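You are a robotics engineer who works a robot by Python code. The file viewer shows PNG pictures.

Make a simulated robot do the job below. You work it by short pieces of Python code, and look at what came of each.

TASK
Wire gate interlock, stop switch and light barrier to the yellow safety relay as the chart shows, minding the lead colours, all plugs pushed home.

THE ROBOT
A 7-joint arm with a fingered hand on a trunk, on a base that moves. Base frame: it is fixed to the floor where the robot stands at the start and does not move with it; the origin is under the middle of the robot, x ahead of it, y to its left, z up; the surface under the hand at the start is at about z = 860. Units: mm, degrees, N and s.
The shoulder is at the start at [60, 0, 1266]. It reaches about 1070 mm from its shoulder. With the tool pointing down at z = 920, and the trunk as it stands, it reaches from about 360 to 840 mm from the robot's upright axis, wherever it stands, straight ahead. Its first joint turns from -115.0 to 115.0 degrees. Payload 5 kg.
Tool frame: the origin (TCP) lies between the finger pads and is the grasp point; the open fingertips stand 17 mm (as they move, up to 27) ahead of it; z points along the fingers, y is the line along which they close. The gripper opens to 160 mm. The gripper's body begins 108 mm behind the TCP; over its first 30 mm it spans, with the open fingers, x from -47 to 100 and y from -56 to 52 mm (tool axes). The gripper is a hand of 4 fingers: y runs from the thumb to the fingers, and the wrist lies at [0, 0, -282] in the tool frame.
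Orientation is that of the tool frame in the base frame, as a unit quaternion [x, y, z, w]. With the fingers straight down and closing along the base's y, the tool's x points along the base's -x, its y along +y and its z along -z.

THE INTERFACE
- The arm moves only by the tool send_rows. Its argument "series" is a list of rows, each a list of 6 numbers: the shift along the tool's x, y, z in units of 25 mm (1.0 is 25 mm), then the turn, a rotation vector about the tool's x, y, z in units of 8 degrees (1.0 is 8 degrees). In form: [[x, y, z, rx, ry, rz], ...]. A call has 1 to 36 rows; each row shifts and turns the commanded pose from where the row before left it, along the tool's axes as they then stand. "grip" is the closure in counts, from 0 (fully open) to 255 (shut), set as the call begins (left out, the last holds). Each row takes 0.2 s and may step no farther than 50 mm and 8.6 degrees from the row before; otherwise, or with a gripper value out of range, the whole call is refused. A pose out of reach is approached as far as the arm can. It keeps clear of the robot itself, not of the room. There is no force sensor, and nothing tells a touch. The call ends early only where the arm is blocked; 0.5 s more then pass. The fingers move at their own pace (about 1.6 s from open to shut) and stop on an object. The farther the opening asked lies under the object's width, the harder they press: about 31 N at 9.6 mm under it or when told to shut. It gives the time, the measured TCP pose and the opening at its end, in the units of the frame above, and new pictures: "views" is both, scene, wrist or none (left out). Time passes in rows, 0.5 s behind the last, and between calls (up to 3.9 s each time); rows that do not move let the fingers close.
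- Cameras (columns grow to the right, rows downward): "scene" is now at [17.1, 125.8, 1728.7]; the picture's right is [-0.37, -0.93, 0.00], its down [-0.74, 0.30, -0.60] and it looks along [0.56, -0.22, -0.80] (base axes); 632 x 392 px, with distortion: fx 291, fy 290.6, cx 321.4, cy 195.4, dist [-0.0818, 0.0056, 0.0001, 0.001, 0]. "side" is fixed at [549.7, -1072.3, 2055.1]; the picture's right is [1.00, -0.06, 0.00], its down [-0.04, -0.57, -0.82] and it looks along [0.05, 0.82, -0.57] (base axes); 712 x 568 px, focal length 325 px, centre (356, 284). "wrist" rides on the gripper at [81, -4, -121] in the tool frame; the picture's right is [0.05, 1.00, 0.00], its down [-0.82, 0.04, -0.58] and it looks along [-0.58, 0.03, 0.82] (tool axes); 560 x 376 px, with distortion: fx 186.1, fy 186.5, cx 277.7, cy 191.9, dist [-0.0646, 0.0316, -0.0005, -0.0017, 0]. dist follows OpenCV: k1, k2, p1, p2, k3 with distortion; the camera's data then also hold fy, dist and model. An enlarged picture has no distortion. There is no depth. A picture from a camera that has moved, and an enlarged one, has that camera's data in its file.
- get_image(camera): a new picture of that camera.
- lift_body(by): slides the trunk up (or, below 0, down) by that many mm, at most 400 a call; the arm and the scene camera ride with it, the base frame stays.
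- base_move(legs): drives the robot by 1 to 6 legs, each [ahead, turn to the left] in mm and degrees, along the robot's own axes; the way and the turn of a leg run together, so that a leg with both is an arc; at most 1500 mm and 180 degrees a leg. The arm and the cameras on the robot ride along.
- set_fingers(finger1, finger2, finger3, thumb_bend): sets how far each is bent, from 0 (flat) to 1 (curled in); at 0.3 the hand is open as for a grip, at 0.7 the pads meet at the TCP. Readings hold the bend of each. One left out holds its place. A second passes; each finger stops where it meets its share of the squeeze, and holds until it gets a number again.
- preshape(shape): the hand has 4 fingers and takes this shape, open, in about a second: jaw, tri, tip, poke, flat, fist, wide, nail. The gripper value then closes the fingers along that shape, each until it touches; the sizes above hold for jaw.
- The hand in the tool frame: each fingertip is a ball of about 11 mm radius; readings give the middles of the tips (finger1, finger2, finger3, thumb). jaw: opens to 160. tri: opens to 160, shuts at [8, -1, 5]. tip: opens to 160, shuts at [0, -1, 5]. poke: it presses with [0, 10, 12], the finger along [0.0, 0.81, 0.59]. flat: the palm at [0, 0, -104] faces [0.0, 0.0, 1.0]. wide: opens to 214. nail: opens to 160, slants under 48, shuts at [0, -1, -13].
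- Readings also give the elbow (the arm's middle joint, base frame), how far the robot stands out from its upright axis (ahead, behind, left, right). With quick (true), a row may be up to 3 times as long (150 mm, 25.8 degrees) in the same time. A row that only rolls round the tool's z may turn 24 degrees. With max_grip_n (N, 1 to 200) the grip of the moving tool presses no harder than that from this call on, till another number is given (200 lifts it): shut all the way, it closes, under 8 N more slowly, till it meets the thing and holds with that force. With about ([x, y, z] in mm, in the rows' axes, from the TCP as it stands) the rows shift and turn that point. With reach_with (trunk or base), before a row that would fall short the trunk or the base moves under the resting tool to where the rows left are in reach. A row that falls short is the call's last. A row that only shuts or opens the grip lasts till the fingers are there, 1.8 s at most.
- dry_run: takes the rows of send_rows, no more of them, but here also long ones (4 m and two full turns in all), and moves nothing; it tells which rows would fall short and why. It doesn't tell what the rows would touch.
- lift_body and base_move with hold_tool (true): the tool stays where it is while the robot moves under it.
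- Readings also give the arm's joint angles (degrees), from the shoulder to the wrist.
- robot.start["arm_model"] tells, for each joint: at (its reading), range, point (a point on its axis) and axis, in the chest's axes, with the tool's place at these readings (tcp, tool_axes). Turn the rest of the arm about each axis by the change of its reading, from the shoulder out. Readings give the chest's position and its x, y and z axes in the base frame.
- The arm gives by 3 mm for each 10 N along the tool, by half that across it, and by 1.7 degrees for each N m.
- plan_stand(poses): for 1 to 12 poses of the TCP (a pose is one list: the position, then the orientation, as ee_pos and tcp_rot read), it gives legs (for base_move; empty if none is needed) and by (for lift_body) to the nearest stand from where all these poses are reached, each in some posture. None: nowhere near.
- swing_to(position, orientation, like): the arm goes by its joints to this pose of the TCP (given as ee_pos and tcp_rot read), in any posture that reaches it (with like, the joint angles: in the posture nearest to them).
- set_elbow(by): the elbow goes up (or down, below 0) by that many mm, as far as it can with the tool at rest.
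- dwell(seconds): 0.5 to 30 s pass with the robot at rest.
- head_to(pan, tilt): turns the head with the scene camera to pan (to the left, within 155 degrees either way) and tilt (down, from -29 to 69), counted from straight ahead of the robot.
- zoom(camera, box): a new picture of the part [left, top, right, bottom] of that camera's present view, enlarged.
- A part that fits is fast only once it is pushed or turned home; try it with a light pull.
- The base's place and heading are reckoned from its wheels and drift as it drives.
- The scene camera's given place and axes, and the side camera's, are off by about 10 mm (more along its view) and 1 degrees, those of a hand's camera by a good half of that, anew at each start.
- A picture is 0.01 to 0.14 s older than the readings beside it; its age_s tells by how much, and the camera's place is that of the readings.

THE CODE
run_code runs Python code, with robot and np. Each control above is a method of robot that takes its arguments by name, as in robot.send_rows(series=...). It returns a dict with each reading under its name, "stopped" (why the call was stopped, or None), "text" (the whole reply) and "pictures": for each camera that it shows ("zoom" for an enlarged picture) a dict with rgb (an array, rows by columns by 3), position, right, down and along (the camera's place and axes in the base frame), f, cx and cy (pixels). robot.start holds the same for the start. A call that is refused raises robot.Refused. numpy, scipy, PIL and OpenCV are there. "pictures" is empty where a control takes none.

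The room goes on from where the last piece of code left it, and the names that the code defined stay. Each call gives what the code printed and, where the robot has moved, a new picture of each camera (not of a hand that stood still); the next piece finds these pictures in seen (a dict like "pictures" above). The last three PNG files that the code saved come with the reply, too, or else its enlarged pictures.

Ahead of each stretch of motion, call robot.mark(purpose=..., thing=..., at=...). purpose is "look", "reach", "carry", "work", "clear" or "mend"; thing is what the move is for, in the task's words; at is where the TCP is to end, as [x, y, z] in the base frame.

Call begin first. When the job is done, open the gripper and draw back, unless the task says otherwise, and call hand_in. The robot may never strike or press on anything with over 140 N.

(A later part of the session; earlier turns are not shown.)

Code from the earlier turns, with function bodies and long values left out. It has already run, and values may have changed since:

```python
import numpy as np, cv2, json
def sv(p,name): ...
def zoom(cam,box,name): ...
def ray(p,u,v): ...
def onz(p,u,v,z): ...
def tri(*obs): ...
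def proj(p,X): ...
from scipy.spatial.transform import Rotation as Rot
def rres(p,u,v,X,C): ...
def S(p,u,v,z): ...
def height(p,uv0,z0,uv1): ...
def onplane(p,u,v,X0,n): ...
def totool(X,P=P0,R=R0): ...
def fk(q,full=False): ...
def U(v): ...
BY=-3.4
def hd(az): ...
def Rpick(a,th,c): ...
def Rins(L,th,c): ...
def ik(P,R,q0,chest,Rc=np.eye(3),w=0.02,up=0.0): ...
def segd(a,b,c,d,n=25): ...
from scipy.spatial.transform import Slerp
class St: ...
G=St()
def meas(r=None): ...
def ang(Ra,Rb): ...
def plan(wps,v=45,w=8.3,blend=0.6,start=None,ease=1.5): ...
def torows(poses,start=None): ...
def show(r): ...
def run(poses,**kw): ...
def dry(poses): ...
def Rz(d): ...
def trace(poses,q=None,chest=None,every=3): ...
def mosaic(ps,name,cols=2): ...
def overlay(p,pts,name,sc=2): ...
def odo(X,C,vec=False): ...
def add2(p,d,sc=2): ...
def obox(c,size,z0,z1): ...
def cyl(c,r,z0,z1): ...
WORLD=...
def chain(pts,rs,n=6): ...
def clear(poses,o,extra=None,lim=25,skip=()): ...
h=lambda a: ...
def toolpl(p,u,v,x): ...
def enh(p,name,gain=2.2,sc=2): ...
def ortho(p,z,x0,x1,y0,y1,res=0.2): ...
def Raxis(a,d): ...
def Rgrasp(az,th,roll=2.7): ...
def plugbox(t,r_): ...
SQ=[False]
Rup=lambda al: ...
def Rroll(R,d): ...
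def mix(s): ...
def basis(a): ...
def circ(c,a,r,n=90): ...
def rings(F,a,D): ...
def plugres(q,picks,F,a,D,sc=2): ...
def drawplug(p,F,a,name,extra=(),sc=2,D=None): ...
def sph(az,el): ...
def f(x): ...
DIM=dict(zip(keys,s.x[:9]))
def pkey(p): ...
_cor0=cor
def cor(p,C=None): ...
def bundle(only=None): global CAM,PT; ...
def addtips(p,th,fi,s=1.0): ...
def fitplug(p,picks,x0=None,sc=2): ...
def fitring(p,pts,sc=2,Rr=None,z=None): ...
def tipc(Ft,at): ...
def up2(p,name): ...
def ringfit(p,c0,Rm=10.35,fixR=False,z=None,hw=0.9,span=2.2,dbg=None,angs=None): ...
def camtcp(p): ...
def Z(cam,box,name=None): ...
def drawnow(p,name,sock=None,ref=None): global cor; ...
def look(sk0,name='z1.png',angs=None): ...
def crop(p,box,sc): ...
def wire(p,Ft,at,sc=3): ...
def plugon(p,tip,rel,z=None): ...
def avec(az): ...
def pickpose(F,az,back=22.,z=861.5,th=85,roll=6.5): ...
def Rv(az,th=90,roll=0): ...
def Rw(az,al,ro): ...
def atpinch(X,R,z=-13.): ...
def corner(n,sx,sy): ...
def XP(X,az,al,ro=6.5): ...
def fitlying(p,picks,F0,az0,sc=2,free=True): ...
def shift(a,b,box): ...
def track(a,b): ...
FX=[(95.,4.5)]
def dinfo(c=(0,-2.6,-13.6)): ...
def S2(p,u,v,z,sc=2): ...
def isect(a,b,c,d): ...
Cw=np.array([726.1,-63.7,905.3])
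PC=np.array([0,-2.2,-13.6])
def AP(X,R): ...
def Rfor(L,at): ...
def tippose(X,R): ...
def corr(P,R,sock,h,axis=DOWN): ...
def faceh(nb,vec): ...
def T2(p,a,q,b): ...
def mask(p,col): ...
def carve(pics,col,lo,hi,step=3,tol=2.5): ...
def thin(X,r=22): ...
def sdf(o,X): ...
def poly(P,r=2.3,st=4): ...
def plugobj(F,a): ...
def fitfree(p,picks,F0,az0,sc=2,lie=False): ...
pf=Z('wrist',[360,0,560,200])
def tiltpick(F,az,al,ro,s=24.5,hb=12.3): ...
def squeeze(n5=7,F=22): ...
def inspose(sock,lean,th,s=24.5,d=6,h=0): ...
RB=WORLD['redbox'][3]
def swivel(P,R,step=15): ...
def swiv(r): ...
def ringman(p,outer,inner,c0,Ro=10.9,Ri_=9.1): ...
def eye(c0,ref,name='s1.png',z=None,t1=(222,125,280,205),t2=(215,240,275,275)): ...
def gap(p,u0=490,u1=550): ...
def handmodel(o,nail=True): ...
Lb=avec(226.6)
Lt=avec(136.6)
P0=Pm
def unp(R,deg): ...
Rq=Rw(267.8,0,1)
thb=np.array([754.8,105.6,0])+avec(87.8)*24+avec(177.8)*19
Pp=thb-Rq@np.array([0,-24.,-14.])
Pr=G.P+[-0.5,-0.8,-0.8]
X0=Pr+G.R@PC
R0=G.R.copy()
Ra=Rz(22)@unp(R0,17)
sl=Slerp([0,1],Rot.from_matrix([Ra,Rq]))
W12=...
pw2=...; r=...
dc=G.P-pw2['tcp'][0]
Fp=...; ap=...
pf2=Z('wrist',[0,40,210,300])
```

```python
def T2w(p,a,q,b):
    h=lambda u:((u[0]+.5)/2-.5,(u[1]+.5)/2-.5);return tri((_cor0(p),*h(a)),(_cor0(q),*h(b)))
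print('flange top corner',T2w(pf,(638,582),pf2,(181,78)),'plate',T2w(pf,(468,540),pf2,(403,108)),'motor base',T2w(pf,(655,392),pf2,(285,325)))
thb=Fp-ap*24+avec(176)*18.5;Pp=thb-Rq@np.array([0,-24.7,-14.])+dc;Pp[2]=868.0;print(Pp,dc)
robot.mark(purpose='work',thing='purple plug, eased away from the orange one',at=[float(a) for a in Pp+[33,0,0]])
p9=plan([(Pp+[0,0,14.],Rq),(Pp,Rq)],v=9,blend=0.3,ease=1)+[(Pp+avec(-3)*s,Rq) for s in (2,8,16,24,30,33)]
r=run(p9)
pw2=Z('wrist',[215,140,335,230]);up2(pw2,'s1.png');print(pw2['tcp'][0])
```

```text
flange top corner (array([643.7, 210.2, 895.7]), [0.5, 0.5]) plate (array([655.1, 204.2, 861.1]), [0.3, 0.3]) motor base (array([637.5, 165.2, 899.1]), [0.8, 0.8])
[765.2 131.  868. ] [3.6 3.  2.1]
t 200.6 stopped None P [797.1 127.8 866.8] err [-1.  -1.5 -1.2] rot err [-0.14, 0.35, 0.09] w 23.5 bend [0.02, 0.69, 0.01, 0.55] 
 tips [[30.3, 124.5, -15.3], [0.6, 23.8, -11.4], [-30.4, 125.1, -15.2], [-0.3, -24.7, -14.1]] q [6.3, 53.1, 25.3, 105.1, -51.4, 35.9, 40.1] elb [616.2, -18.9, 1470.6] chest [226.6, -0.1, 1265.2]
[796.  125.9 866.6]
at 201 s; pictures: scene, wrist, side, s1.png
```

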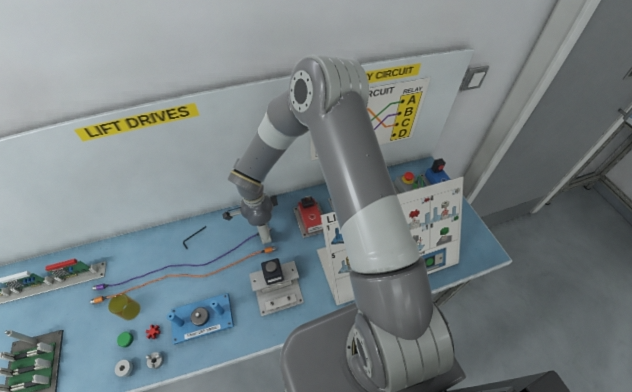

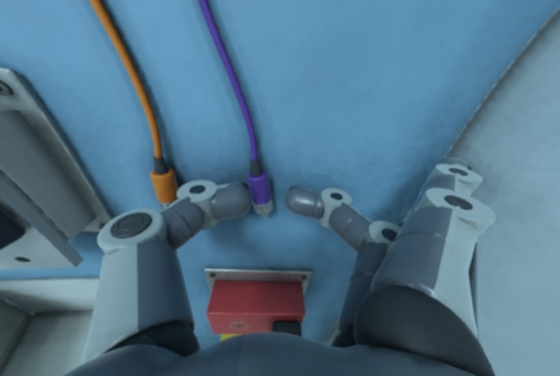

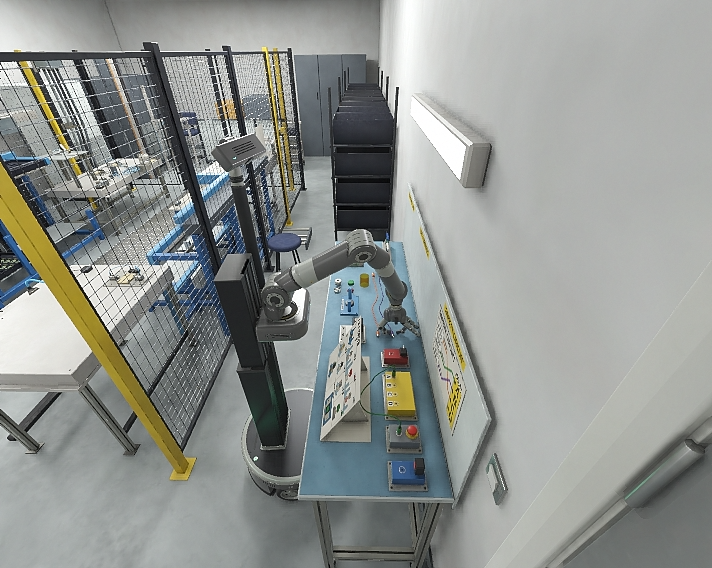

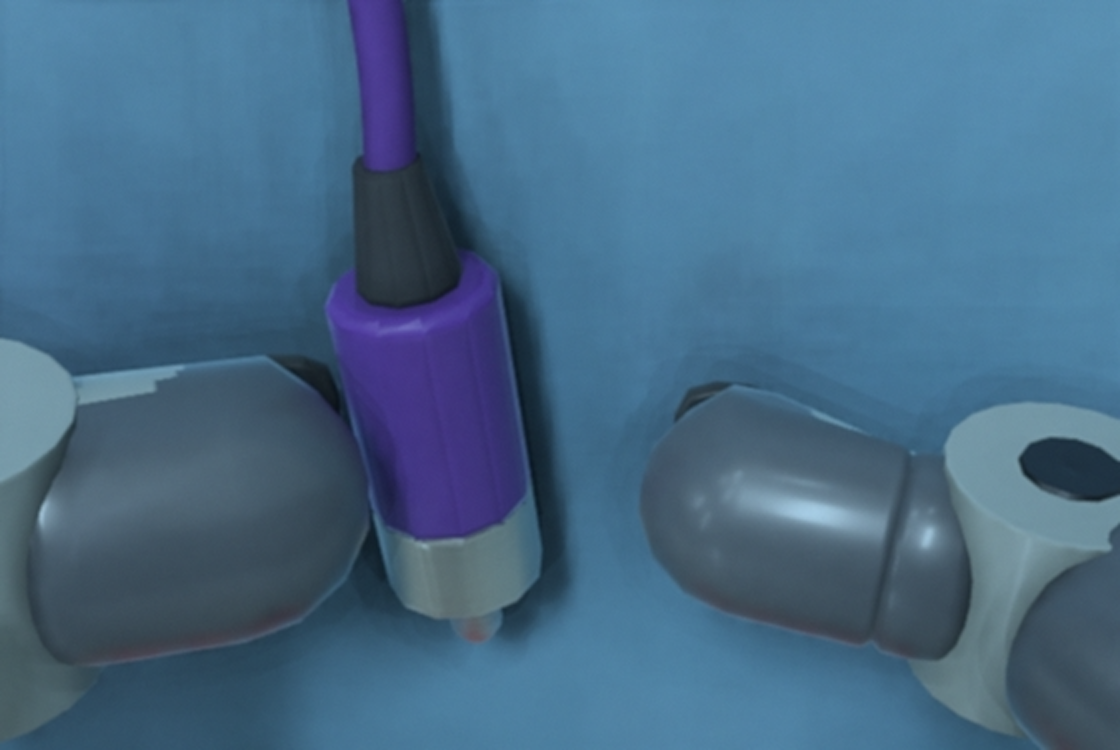

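```python
WORLD['flange']=('box',np.array([611.5,143.,877.7]),np.array([28.5,69,18.2]),RB);WORLD['motor']=('box',np.array([608.5,139,932.]),np.array([28,28,36.]),RB)
dc=G.P-pw2['tcp'][0]
Fp,ap=fitfree(pw2,dict(sil=[(327,315),(350,410),(388,570),(500,285),(520,410),(542,545)],junc=[(392,530),(425,540),(470,537),(510,515)],front=[(405,605),(445,618),(485,613),(525,593)],back=[(345,327),(385,335),(430,330),(475,311)],rel=[(390,171)],rel0=[(410,305)],pin=[(478,642)]),[790,105],-85)
az=np.degrees(np.arctan2(ap[1],ap[0]));WORLD.pop('p1');WORLD.pop('p1rel')
Pn,Rn=pickpose(np.r_[Fp[:2],867.5],az,back=24,z=856.8,th=87,roll=7.5);Pn[:2]+=dc[:2]
SQ[0]=False;clear([(Pn+[0,0,2]-np.r_[dc[:2],0],Rn)],24,lim=15)
def settle(Pn,Rn):
    sl=Slerp([0,1],Rot.from_matrix([G.R,Rn]));X0=G.P+G.R@PC;X1=Pn+Rn@PC;Xm=X0*.25+X1*.75;Xm[2]=X0[2]
    return [AP(Xm,sl(.55).as_matrix()),AP(np.r_[X1[:2],X1[2]+7],Rn),(Pn+[0,0,3],Rn),(Pn,Rn)]
robot.mark(purpose='reach',thing='purple plug',at=[float(a) for a in Pn])
r=run(settle(Pn,Rn))
r=squeeze(5)
robot.mark(purpose='carry',thing='purple plug to relay socket B',at=[748,-210,925])
P,R=G.P.copy(),G.R.copy();r=run([(P+[0,0,z],R) for z in (6,14)])
pw2=Z('wrist',[215,150,335,240]);up2(pw2,'s1.png');print(pw2['tcp'][0])
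```

```text
face [792.  108.4 867.2] az -83.0 el -0.8 rms 0.10
[(('thumb', 'table'), (-2.9, 0)), (('f2', 'table'), (1.0, 0)), (('thumb', 'o1'), (7.9, 0)), (('f3', 'wall'), (13.4, 0))]
t 201.7 stopped None P [790.9 135.2 860.3] err [-2.4 -0.3  3.5] rot err [-0.09, 0.37, 0.1] w 24.6 bend [0.02, 0.69, 0.01, 0.55] 
 tips [[30.3, 124.5, -15.3], [0.6, 23.8, -11.4], [-30.4, 125.1, -15.2], [0.4, -23.8, -14.3]] q [-2.2, 50.3, 17.6, 110.6, -59.2, 25.1, 49.3] elb [607.7, 24.9, 1484.0] chest [224.3, -1.8, 1266.1]
t 203.3 stopped None P [792.4 133.8 859. ] err [-0.9 -1.7  2.2] rot err [-0.01, 0.45, 0.1] w 12.1 bend [0.15, 0.73, 0.15, 0.57] 
 tips [[30.5, 109.5, -1.4], [-0.5, 15.0, -12.2], [-29.8, 109.1, -2.9], [0.9, -19.6, -16.3]] q [-2.3, 50.4, 17.4, 110.6, -59.3, 24.8, 49.6] elb [608.0, 24.5, 1486.3] chest [224.5, -1.5, 1266.0]
t 204.2 stopped None P [792.9 134.7 859.6] err [-0.4 -0.8  2.8] rot err [0.09, 0.21, -0.05] w 9.5 bend [0.23, 0.73, 0.25, 0.88] 
 tips [[30.2, 99.9, 2.0], [0.4, 13.0, -11.3], [-30.2, 97.0, 4.2], [0.3, -17.7, -15.8]] q [-2.6, 50.2, 16.9, 110.9, -59.6, 24.0, 50.5] elb [604.6, 24.2, 1485.0] chest [224.6, -1.6, 1265.9]
t 205.1 stopped None P [792.5 133.9 867.6] err [-0.8 -1.6 -3.2] rot err [-0.23, 0.19, -0.15] w 8.4 bend [0.26, 0.73, 0.26, 0.88] 
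 tips [[29.3, 94.8, 3.6], [0.4, 13.0, -11.3], [-29.6, 95.7, 3.8], [-0.5, -17.9, -15.4]] q [-1.8, 49.1, 17.9, 111.4, -58.7, 25.3, 49.0] elb [603.1, 21.6, 1491.4] chest [226.2, -1.1, 1265.8]
[790.6 132.4 866.8]
at 205 s; pictures: scene, wrist, side, s1.png
```

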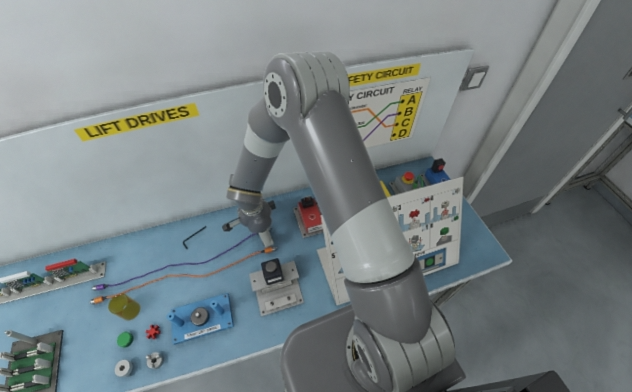

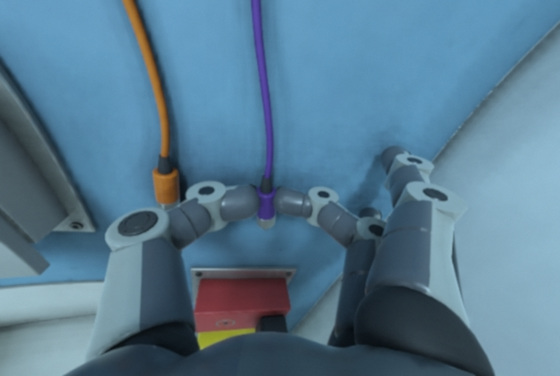

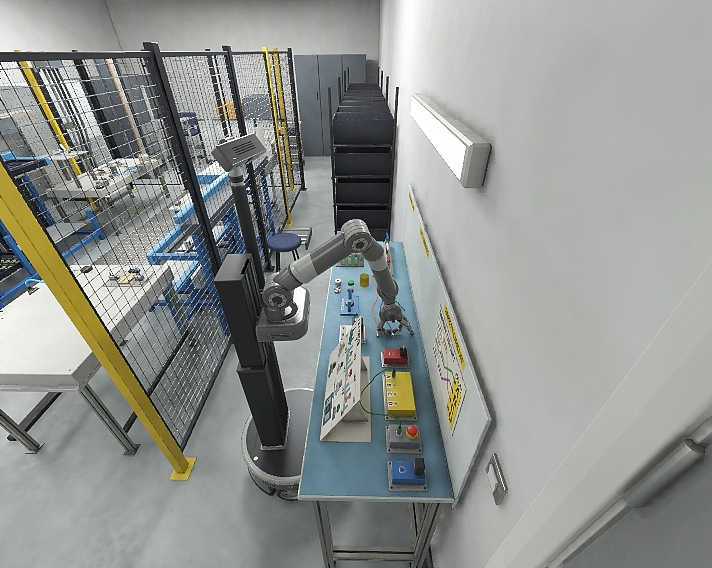

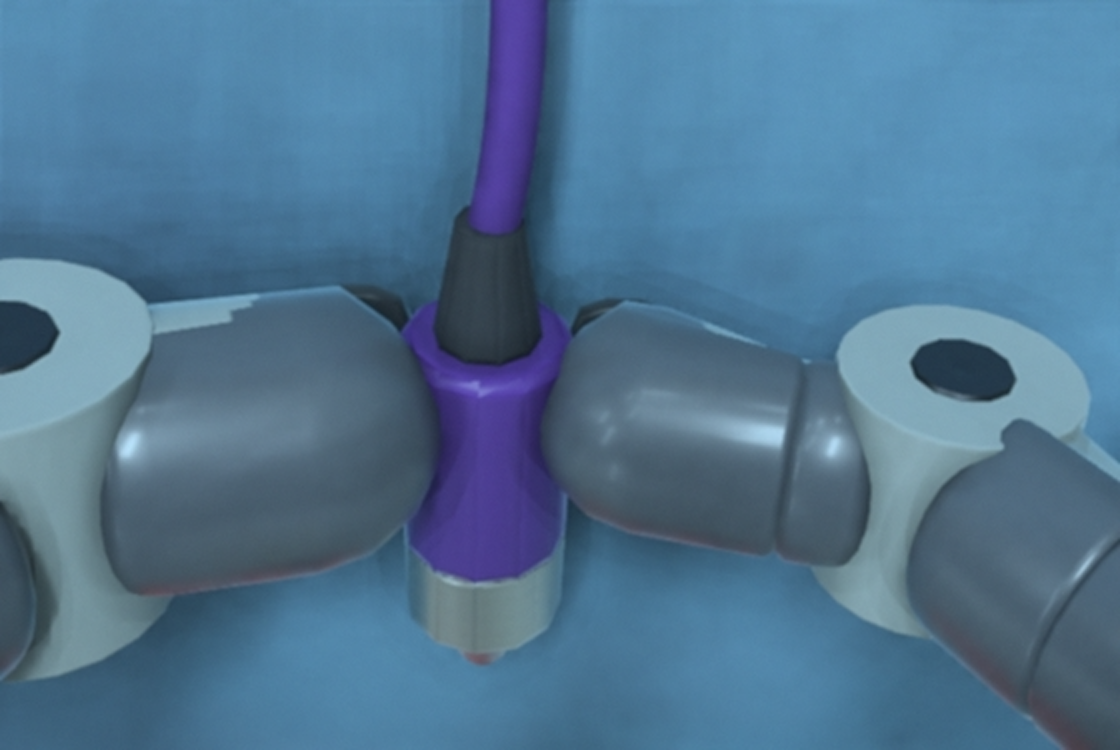

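```python
picks=dict(sil=[(405,345),(570,345),(405,545),(408,595),(567,520),(562,590)],junc=[(415,552),(440,573),(480,582),(520,576),(552,553)],front=[(418,620),(445,646),(487,655),(527,643),(552,615)],back=[(440,385),(478,395),(520,392),(548,378)],rel=[(497,235)],rel0=[(488,366)],pin=[(481,666)])
Ft,at=fitplug(pw2,picks,[-26,-1,-6,.05,0]);dinfo((0,-2.4,-13.4))
WORLD['gcab']=poly([(751,-173,940),(751,-172,965),(748,-168,985),(725,-178,992),(695,-200,985),(673,-213,976),(660,-221,966),(642,-232,948),(622,-246,937),(608,-290,930),(616,-347,932),(642,-379,960),(674,-401,985),(712,-421,996),(729,-424,977),(733,-428,945)],4)
SQ[0]=True;FX[0]=(99,3)
for az,al,ro in((220,23,10),(223,23,10),(226,23,10)):
    print(az,al,ro,end=' ');clear([AP(Cw+avec(41)*s+[0,0,10.5],Rw(az,al,ro)) for s in(2.5,-3)],14,lim=14)
FX[0]=(94.5,4.5);Bs=np.array([748,-217,906.3]);Cs=np.array([745,-260.6,906.3])
for sk in(Bs,Cs):
  for th in(60,66):
    for a in(-74,-80,-86):
        print(th,a,end=' ');clear([inspose(sk,a,th,s=26,d=4)],14,lim=14)
Rh=Rw(223,17,10);Xc=Cw+avec(41)*2.5
W13=[(G.P+[0,0,35.],G.R),XP([800,80,960],262,8,8),XP([775,5,985],240,13,9),AP(Xc+[2,2,46],Rh)]
p13=plan(W13,v=32,w=8.3,blend=0.8,ease=2);print(len(p13));clear(p13[1:],14,lim=25);dry(p13)
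```

```text
F tool [-29.   -1.2  -5.6] axis [-0.999, 0.007, 0.036] theta 87.9 at x=0 [ 0.  -1.4 -6.6] rms 0.19
s -29.3 d [0.3 1.  6.7]
220 23 10 [(('f3', 'plugA'), (-5.6, 1)), (('thumb', 'redbox'), (0.6, 0)), (('f3', 'gcab'), (1.3, 1)), (('f1', 'relay'), (5.2, 1)), (('f2', 'redbox'), (7.2, 0)), (('f3', 'relay'), (13.3, 0))]
223 23 10 [(('f3', 'plugA'), (-0.2, 1)), (('thumb', 'redbox'), (1.1, 0)), (('f3', 'gcab'), (6.3, 1)), (('f2', 'redbox'), (6.7, 0)), (('f1', 'relay'), (9.8, 1)), (('f1', 'key'), (12.1, 0)), (('f3', 'relay'), (13.3, 0))]
226 23 10 [(('thumb', 'redbox'), (1.6, 0)), (('f3', 'plugA'), (5.3, 1)), (('f2', 'redbox'), (6.2, 0)), (('f1', 'key'), (9.5, 0)), (('f3', 'gcab'), (11.5, 1)), (('f3', 'relay'), (13.3, 0))]
60 -74 [(('f3', 'relay'), (7.9, 0))]
60 -80 [(('f3', 'relay'), (8.5, 0))]
60 -86 [(('f3', 'relay'), (6.2, 0))]
66 -74 [(('f3', 'relay'), (6.9, 0)), (('block', 'relay'), (13.2, 0))]
66 -80 [(('f3', 'relay'), (5.7, 0))]
66 -86 [(('f3', 'relay'), (3.3, 0)), (('wrist', 'gcab'), (4.2, 0))]
60 -74 [(('f3', 'relay'), (7.5, 0)), (('block', 'estop'), (9.0, 0)), (('palm', 'gcab'), (13.2, 0))]
60 -80 [(('palm', 'gcab'), (6.6, 0)), (('f3', 'relay'), (8.2, 0)), (('block', 'estop'), (8.2, 0)), (('block', 'gcab'), (11.5, 0)), (('block', 'plugG'), (12.1, 0))]
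60 -86 [(('block', 'gcab'), (0.1, 0)), (('palm', 'gcab'), (2.0, 0)), (('block', 'plugG'), (5.6, 0)), (('f3', 'relay'), (5.9, 0)), (('wrist', 'gcab'), (6.2, 0)), (('block', 'estop'), (10.3, 0))]
66 -74 [(('block', 'estop'), (-6.5, 0)), (('f3', 'relay'), (6.5, 0)), (('palm', 'gcab'), (7.1, 0)), (('palm', 'estop'), (11.7, 0)), (('block', 'greybox'), (13.3, 0))]
66 -80 [(('block', 'estop'), (-6.5, 0)), (('palm', 'gcab'), (-0.6, 0)), (('f3', 'relay'), (5.4, 0)), (('block', 'plugG'), (6.0, 0)), (('wrist', 'gcab'), (7.0, 0)), (('palm', 'estop'), (11.7, 0)), (('block', 'greybox'), (12.7, 0)), (('block', 'gcab'), (12.8, 0))]
66 -86 [(('wrist', 'gcab'), (-5.2, 0)), (('palm', 'gcab'), (-5.0, 0)), (('block', 'plugG'), (-4.6, 0)), (('block', 'estop'), (-1.3, 0)), (('f3', 'relay'), (3.0, 0)), (('block', 'gcab'), (3.8, 0)), (('block', 'greybox'), (12.5, 0)), (('palm', 'plugG'), (12.6, 0)), (('palm', 'estop'), (13.9, 0))]
11
[(('f3', 'gcab'), (11.7, 9)), (('f3', 'plugA'), (16.7, 9)), (('f1', 'keyblock'), (24.3, 7))]
11 every row is in reach
fingertips at the last pose, as now bent (base frame): [[814.0, -119.0, 943.0], [739.0, -73.0, 952.0], [771.0, -156.0, 960.0], [718.0, -50.0, 950.0]]
at 205 s; pictures: scene, wrist, side
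```

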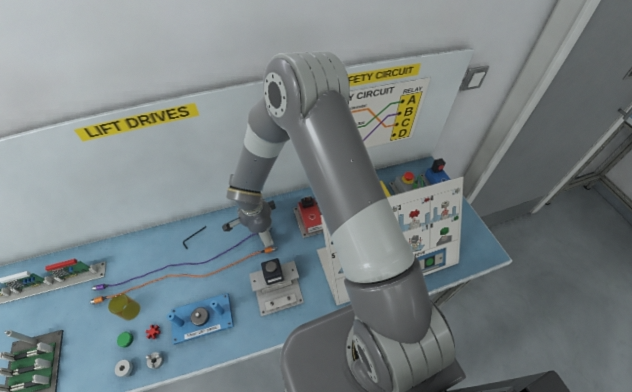

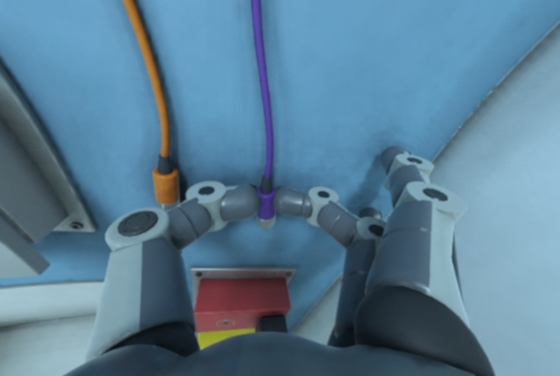

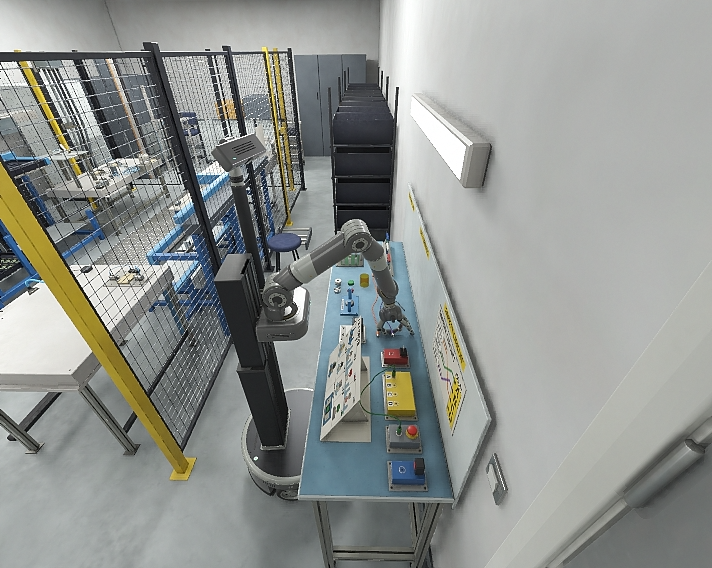

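```python
Rh=Rw(226.5,22,10);Xc=Cw+avec(41)*6
W13=[(G.P+[0,0,35.],G.R),XP([800,80,960],262,10,8),XP([775,5,985],242,17,9),AP(Xc+[2,2,44],Rh)]
p13=plan(W13,v=30,w=8.3,blend=0.8,ease=2);clear(p13[1:],14,lim=20)
pref=pw2;r=run(p13)
pw2=Z('wrist',[215,150,335,240]);print(shift(pref,pw2,(218,105,272,200)),shift(pref,pw2,(210,270,280,300)),pw2['tcp'][0])
pw3=Z('wrist',[215,100,335,190]);up2(pw3,'s1.png')
```

```text
[]
t 207.7 stopped None P [728.9 -68.7 937.2] err [-3.4 -4.2 -0.1] rot err [-0.39, 0.01, 0.21] w 8.3 bend [0.26, 0.73, 0.26, 0.88] 
 tips [[29.3, 94.8, 3.6], [0.4, 13.0, -11.3], [-29.6, 95.7, 3.8], [-0.5, -17.9, -15.4]] q [-0.5, 40.9, 5.2, 114.1, -52.0, 50.1, 69.7] elb [569.6, 5.7, 1531.4] chest [225.9, -1.2, 1265.6]
(-1.5, 2.5, 0.52) (0.75, -0.75, 0.91) [727.8 -69.7 934.8]
at 208 s; pictures: scene, wrist, side, s1.png
```

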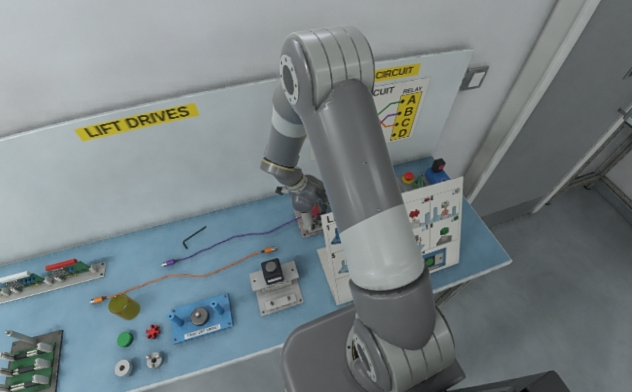

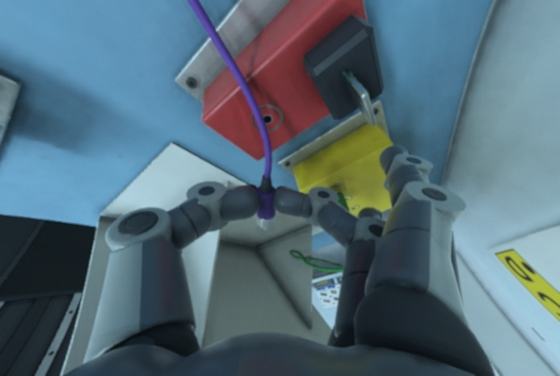

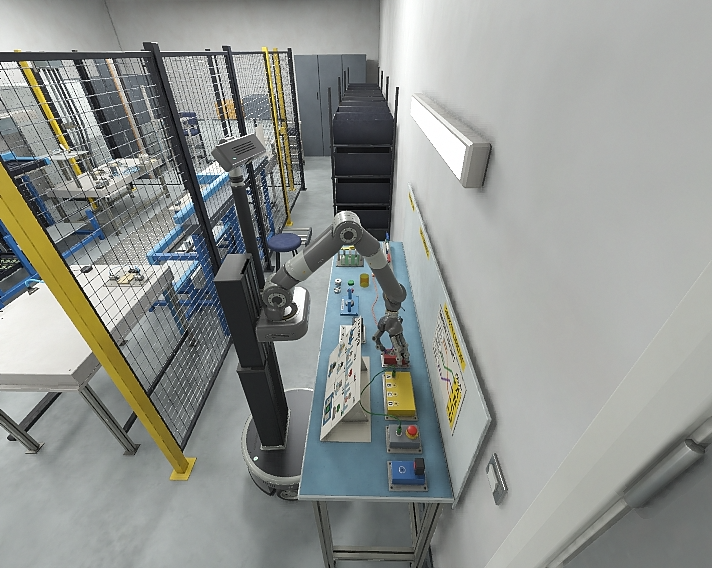

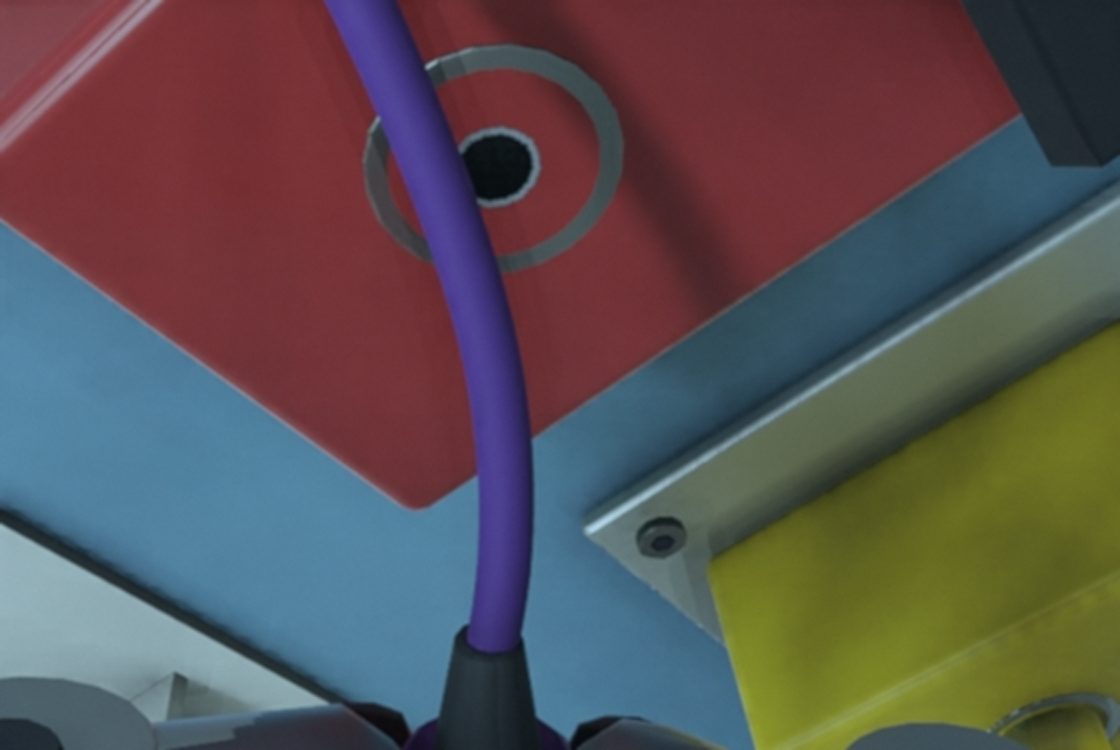

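```python
import inspect
np.set_printoptions(precision=3,suppress=True,linewidth=150)
```

```text
at 208 s; pictures: none, as the robot has not moved
```

```python
Cn=isect(S2(pw3,0,218,905.5),S2(pw3,400,503,905.5),S2(pw3,1020,116,905.5),S2(pw3,535,440,905.5));print(Cn,Cw)
dc=G.P-pw3['tcp'][0];print(dc)
print(DIM,PC,BY,Ft,at)
up2(pw2,'a.png');up2(pw3,'b.png')
p=robot.get_image(camera='scene')['pictures']['scene']
Z('scene',[260,120,440,260],'c.png')
```

```text
[726.594 -64.14  905.5  ] [726.1 -63.7 905.3]
[4.456 5.359 2.409]
{'R': np.float64(7.872565055437962), 'Lc': np.float64(10.228243765485503), 'Lb': np.float64(33.54421298129729), 'Lp': np.float64(9.374950373869874), 'rp': np.float64(2.594488246803522), 'Lr': np.float64(46.75817032562491), 'rr': np.float64(2.6866964600638235), 'L0': np.float64(34.728164870963944), 'r0': np.float64(4.8125290392543745)} [  0.   -2.2 -13.6] -3.4 [-29.003  -1.193  -5.595] [-0.999  0.007  0.036]
at 208 s; pictures: a.png, b.png, c.png
```

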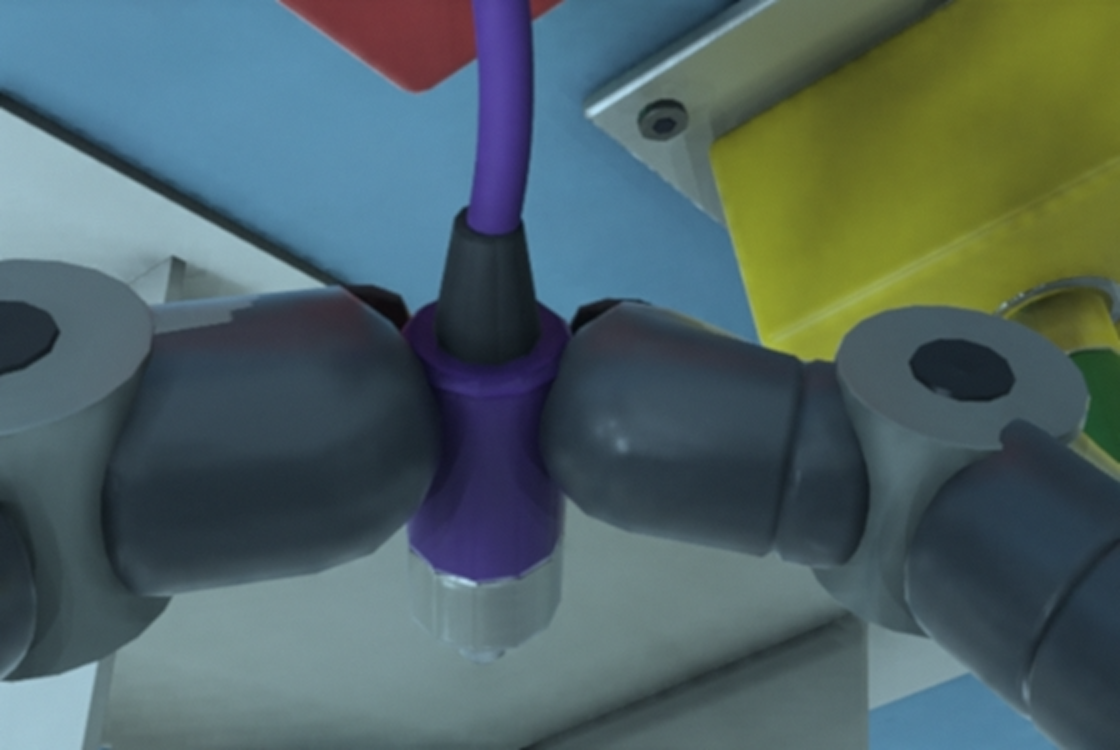

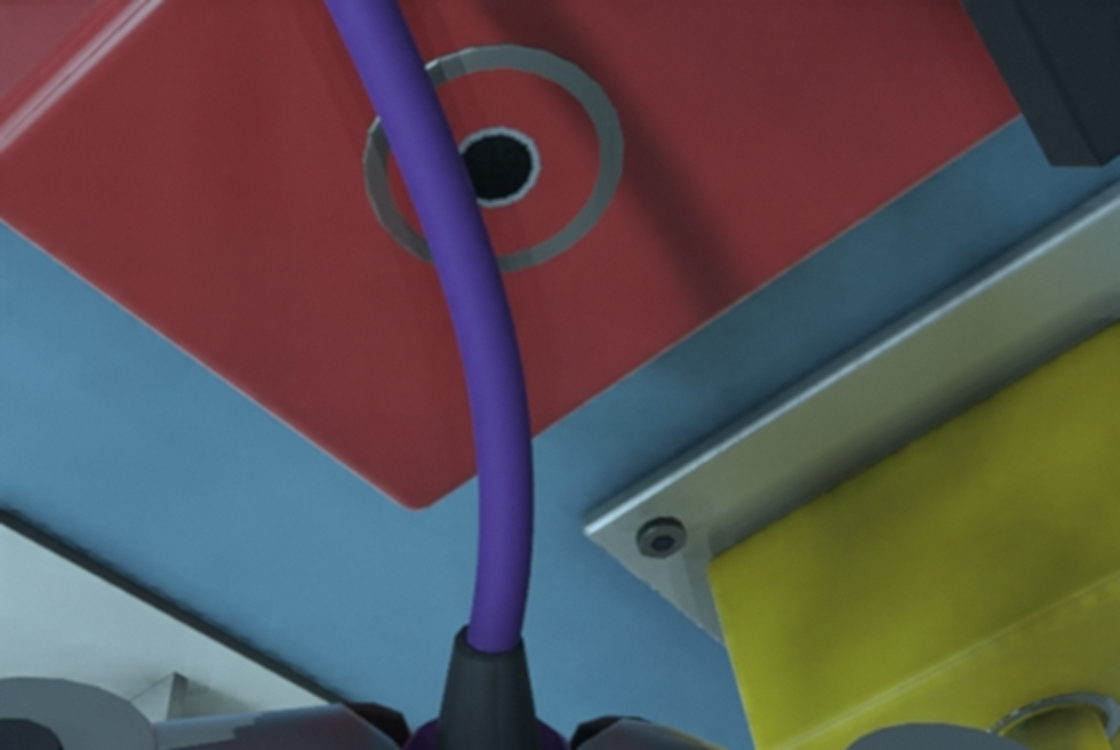

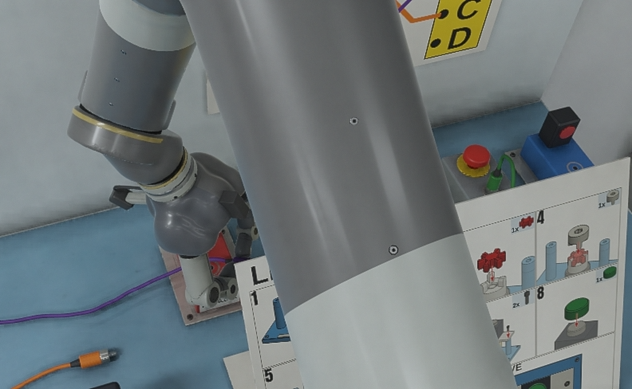

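```python
import linecache
ks=[k for k in linecache.cache.keys() if not k.endswith('.py')]
print(len(ks),ks[-5:])
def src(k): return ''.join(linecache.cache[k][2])
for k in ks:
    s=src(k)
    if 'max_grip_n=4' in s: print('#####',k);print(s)
```

```text
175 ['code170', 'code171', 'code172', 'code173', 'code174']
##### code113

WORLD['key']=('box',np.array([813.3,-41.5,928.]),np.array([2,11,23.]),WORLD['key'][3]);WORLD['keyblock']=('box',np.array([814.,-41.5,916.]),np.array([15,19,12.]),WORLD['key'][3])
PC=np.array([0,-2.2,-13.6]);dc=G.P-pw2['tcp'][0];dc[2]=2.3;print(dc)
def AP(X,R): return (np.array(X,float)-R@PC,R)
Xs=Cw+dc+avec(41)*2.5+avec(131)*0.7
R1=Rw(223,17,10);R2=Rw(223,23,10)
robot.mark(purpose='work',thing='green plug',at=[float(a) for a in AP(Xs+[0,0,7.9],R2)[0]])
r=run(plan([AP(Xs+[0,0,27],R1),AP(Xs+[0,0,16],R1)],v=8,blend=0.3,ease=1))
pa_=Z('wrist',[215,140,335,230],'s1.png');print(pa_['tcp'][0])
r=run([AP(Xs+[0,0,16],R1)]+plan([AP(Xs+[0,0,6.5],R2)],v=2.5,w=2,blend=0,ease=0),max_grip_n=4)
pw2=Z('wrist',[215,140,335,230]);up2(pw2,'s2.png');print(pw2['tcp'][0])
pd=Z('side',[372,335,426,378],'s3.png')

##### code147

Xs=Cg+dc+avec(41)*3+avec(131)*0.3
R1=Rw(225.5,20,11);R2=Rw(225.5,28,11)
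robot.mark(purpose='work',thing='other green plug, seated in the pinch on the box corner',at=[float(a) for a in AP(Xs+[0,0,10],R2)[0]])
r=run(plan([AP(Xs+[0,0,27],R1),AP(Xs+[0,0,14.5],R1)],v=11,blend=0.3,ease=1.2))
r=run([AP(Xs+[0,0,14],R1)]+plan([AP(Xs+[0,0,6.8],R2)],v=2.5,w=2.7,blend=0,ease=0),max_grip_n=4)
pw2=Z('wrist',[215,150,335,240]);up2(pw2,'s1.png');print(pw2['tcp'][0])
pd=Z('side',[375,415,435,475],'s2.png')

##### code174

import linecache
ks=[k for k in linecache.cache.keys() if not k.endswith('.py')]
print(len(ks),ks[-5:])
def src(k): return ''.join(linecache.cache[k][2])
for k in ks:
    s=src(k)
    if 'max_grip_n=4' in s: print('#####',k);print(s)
at 208 s; pictures: none, as the robot has not moved
```

```python
SQ[0]=True;FX[0]=(99,3)
print(G.last['fingertips'],G.last['bend'])
for az,al,ro in((226.5,23,10),(226.5,26,10),(229,26,10),(229,28,10)):
    print(az,al,ro,end=' ');clear([AP(Cn+avec(41)*s+[0,0,10],Rw(az,al,ro)) for s in(6,1)],14,lim=12)
for th in(60,64,68,72):
    for a in(-74,-80,-86):
        print(th,a,end=' ');clear([inspose(Bs,a,th,s=27,d=4)],14,lim=12)
```

```text
[[29.3, 94.8, 3.6], [0.4, 13.0, -11.3], [-29.6, 95.7, 3.8], [-0.5, -17.9, -15.4]] [0.26, 0.73, 0.26, 0.88]
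226.5 23 10 [(('thumb', 'redbox'), (-1.1, 0)), (('f2', 'redbox'), (4.4, 0)), (('f1', 'key'), (7.1, 0)), (('f3', 'plugA'), (10.4, 1))]
226.5 26 10 [(('thumb', 'redbox'), (-0.9, 0)), (('f1', 'key'), (4.0, 0)), (('f2', 'redbox'), (4.6, 0)), (('f3', 'plugA'), (10.2, 1))]
229 26 10 [(('thumb', 'redbox'), (-0.5, 0)), (('f1', 'key'), (2.3, 0)), (('f2', 'redbox'), (4.3, 0))]
229 28 10 [(('thumb', 'redbox'), (-0.5, 0)), (('f1', 'key'), (0.2, 0)), (('f2', 'redbox'), (4.3, 0))]
60 -74 []
60 -80 [(('f3', 'relay'), (11.1, 0))]
60 -86 [(('f3', 'relay'), (8.8, 0))]
64 -74 [(('f3', 'relay'), (10.8, 0))]
64 -80 [(('f3', 'relay'), (8.8, 0))]
64 -86 [(('f3', 'relay'), (6.3, 0)), (('wrist', 'gcab'), (9.5, 0))]
68 -74 [(('f3', 'relay'), (8.4, 0)), (('block', 'relay'), (9.8, 0))]
68 -80 [(('f3', 'relay'), (6.2, 0)), (('block', 'relay'), (11.8, 0))]
68 -86 [(('wrist', 'gcab'), (0.4, 0)), (('f3', 'relay'), (4.0, 0))]
72 -74 [(('block', 'relay'), (1.3, 0)), (('f3', 'relay'), (5.6, 0))]
72 -80 [(('f3', 'relay'), (3.3, 0)), (('block', 'relay'), (4.6, 0)), (('wrist', 'gcab'), (8.9, 0))]
72 -86 [(('wrist', 'gcab'), (-8.6, 0)), (('f3', 'relay'), (0.9, 0)), (('block', 'relay'), (7.4, 0))]
at 208 s; pictures: none, as the robot has not moved
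```

```python
Xs=Cn+dc+avec(41)*5.5+avec(131)*0.5
R1=Rw(225.5,22,11);R2=Rw(225.5,23.5,11)
robot.mark(purpose='work',thing='purple plug, seated in the pinch on the box corner',at=[float(a) for a in AP(Xs+avec(225.5)*6+[0,0,9],R2)[0]])
r=run(plan([AP(Xs+[0,0,27],R1),AP(Xs+[0,0,15],R1)],v=11,blend=0.3,ease=1.2))
pref=pw2
r=run([AP(Xs+[0,0,14.5],R1)]+plan([AP(Xs+[0,0,8.0],R2),AP(Xs+avec(225.5)*5+[0,0,6.3],R2)],v=2.2,w=2.7,blend=0.4,ease=0),max_grip_n=4)
pw2=Z('wrist',[215,150,335,240]);up2(pw2,'s1.png');print(pw2['tcp'][0])
pd=Z('side',[375,335,435,385],'s2.png')
```

```text
t 208.9 stopped None P [731.8 -63.5 912.4] err [-2.758 -1.871  1.449] rot err [0.11, 0.08, -0.02] w 8.3 bend [0.27, 0.73, 0.26, 0.88] 
 tips [[29.7, 95.6, 4.9], [0.4, 13.0, -11.3], [-30.3, 94.6, 5.3], [-0.5, -17.9, -15.4]] q [-1.1, 44.4, 5.3, 112.8, -53.5, 48.4, 74.6] elb [584.6, 8.1, 1514.3] chest [226.0, -1.1, 1265.4]
t 210.8 stopped None P [729.8 -64.6 906.2] err [-1.005  0.811  3.814] rot err [0.18, -0.11, 0.14] w 11.2 bend [0.2, 0.73, 0.2, 0.89] 
 tips [[29.8, 102.8, 0.2], [-0.3, 15.2, -11.4], [-29.8, 102.4, -0.6], [0.2, -18.4, -16.9]] q [-1.8, 45.6, 4.6, 112.0, -53.9, 49.2, 74.6] elb [589.3, 10.8, 1507.6] chest [225.2, 0.6, 1265.4]
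[728.451 -65.591 906.645]
at 211 s; pictures: scene, wrist, side, s1.png, s2.png
```

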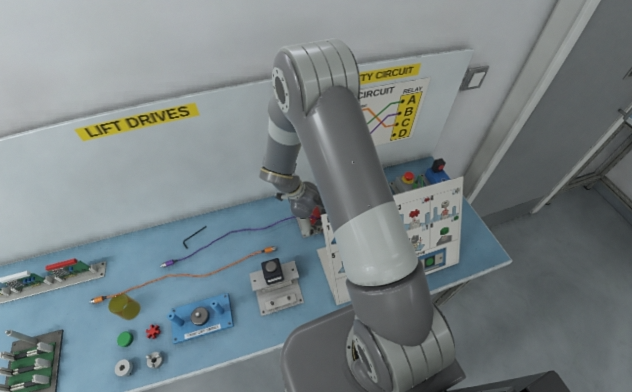

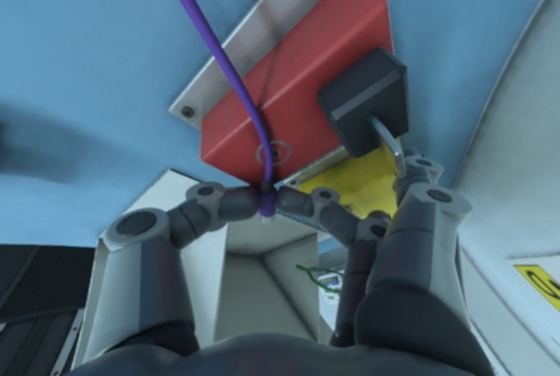

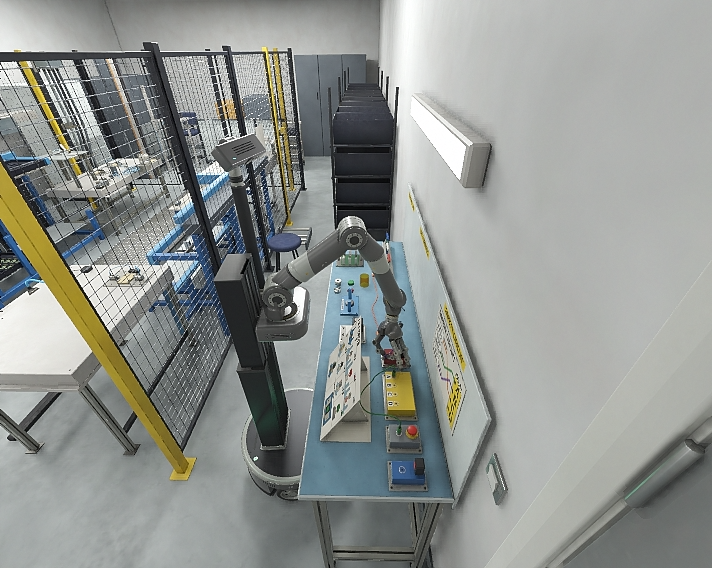

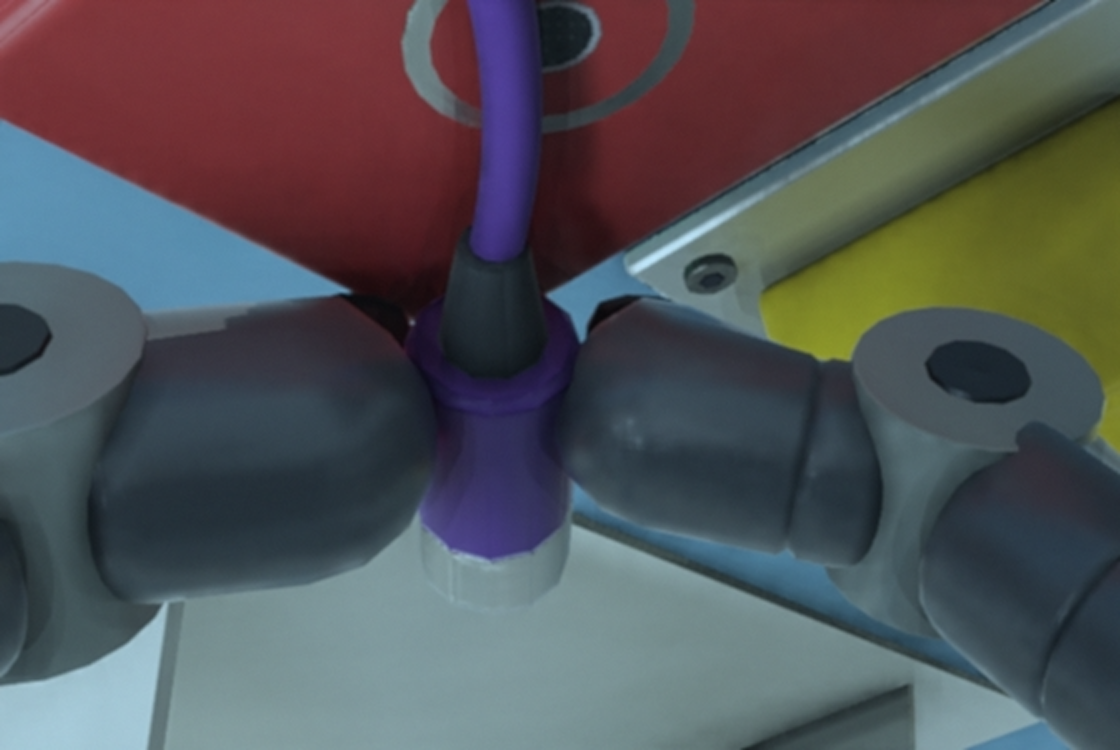

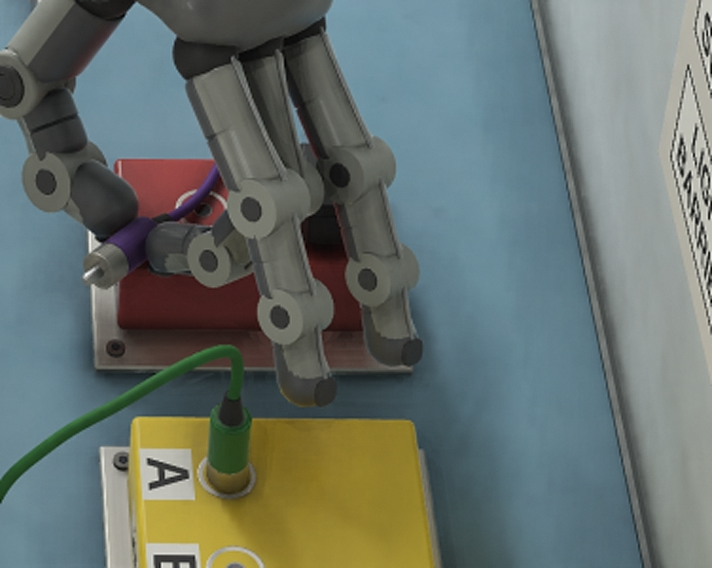

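```python
picks=dict(sil=[(410,350),(579,345),(420,530),(570,505),(568,545)],junc=[(425,527),(455,552),(490,560),(527,553),(555,528)],front=[(428,572),(455,600),(495,608),(540,595),(562,568)],back=[(440,395),(468,412),(515,412),(560,393)],rel=[(498,262),(468,252),(530,250)],rel0=[(492,379),(450,362),(540,358)])
Ft,at=fitplug(pw2,picks,[-26,-1,-3,.25,0]);dinfo((0,-1.6,-14.1));drawnow(pw2,'s1.png')
P,R=pw2['tcp'];print('pinch',P+R@PC,'along',(P+R@PC-Cn)@avec(43),'lat',(P+R@PC-Cn)@avec(133),'axis',(R@at).round(3).tolist())
FX[0]=(103,0);clear([(P,R)],14,lim=20)
pk=Z('wrist',[350,100,470,210],'s2.png')
```

```text
F tool [-26.977  -0.418   0.135] axis [-0.965, 0.005, 0.262] theta 74.8 at x=0 [ 0.    -0.554 -7.177] rms 0.20
s -29.8 d [1.8 1.  6.4]
pinch [728.966 -58.564 918.484] along 5.537589451296199 lat 2.459780258297906 axis [-0.708, -0.692, 0.14]
[(('thumb', 'redbox'), (1.0, 0)), (('f2', 'redbox'), (4.0, 0)), (('f1', 'key'), (9.5, 0)), (('f3', 'plugA'), (14.7, 0)), (('f3', 'gcab'), (19.0, 0))]
at 211 s; pictures: s1.png, s2.png
```

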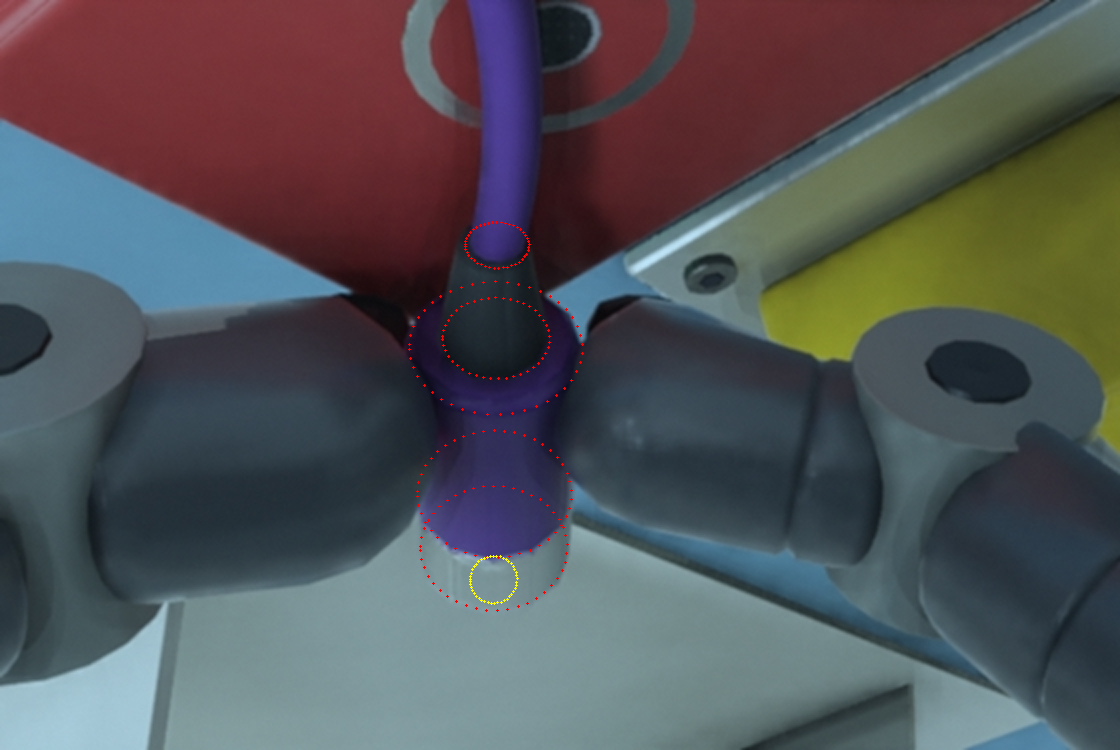

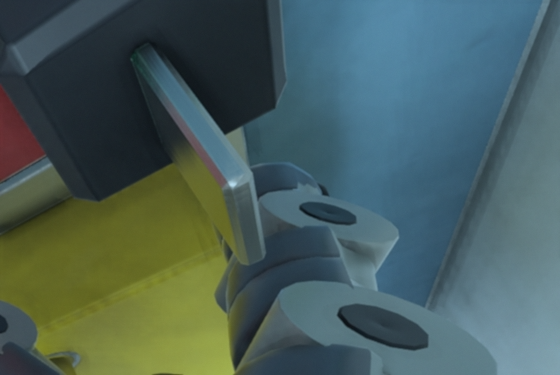

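```python
pref=pw2
r=run([(G.P+avec(228)*s+[0,0,z],G.R) for s,z in ((2,-0.3),(4,-0.5),(6,-0.5))])
pw2=Z('wrist',[215,150,335,240]);up2(pw2,'s1.png');print(pw2['tcp'][0]);print(shift(pref,pw2,(222,115,275,205)),shift(pref,pw2,(215,265,280,305)))
```

```text
t 211.8 stopped None P [726.5 -69.9 905.4] err [-0.29  -0.03   3.514] rot err [0.18, -0.11, 0.14] w 11.4 bend [0.19, 0.73, 0.19, 0.89] 
 tips [[30.4, 105.1, -1.2], [-0.3, 15.2, -11.4], [-29.6, 105.4, -1.0], [0.2, -18.4, -16.9]] q [-1.6, 45.4, 4.3, 112.7, -54.1, 48.4, 75.0] elb [588.7, 11.1, 1508.7] chest [225.2, 0.5, 1265.3]
[725.14  -70.862 904.455]
(-5.0, 12.0, 0.56) (1.25, -10.25, 0.98)
at 212 s; pictures: scene, wrist, side, s1.png
```

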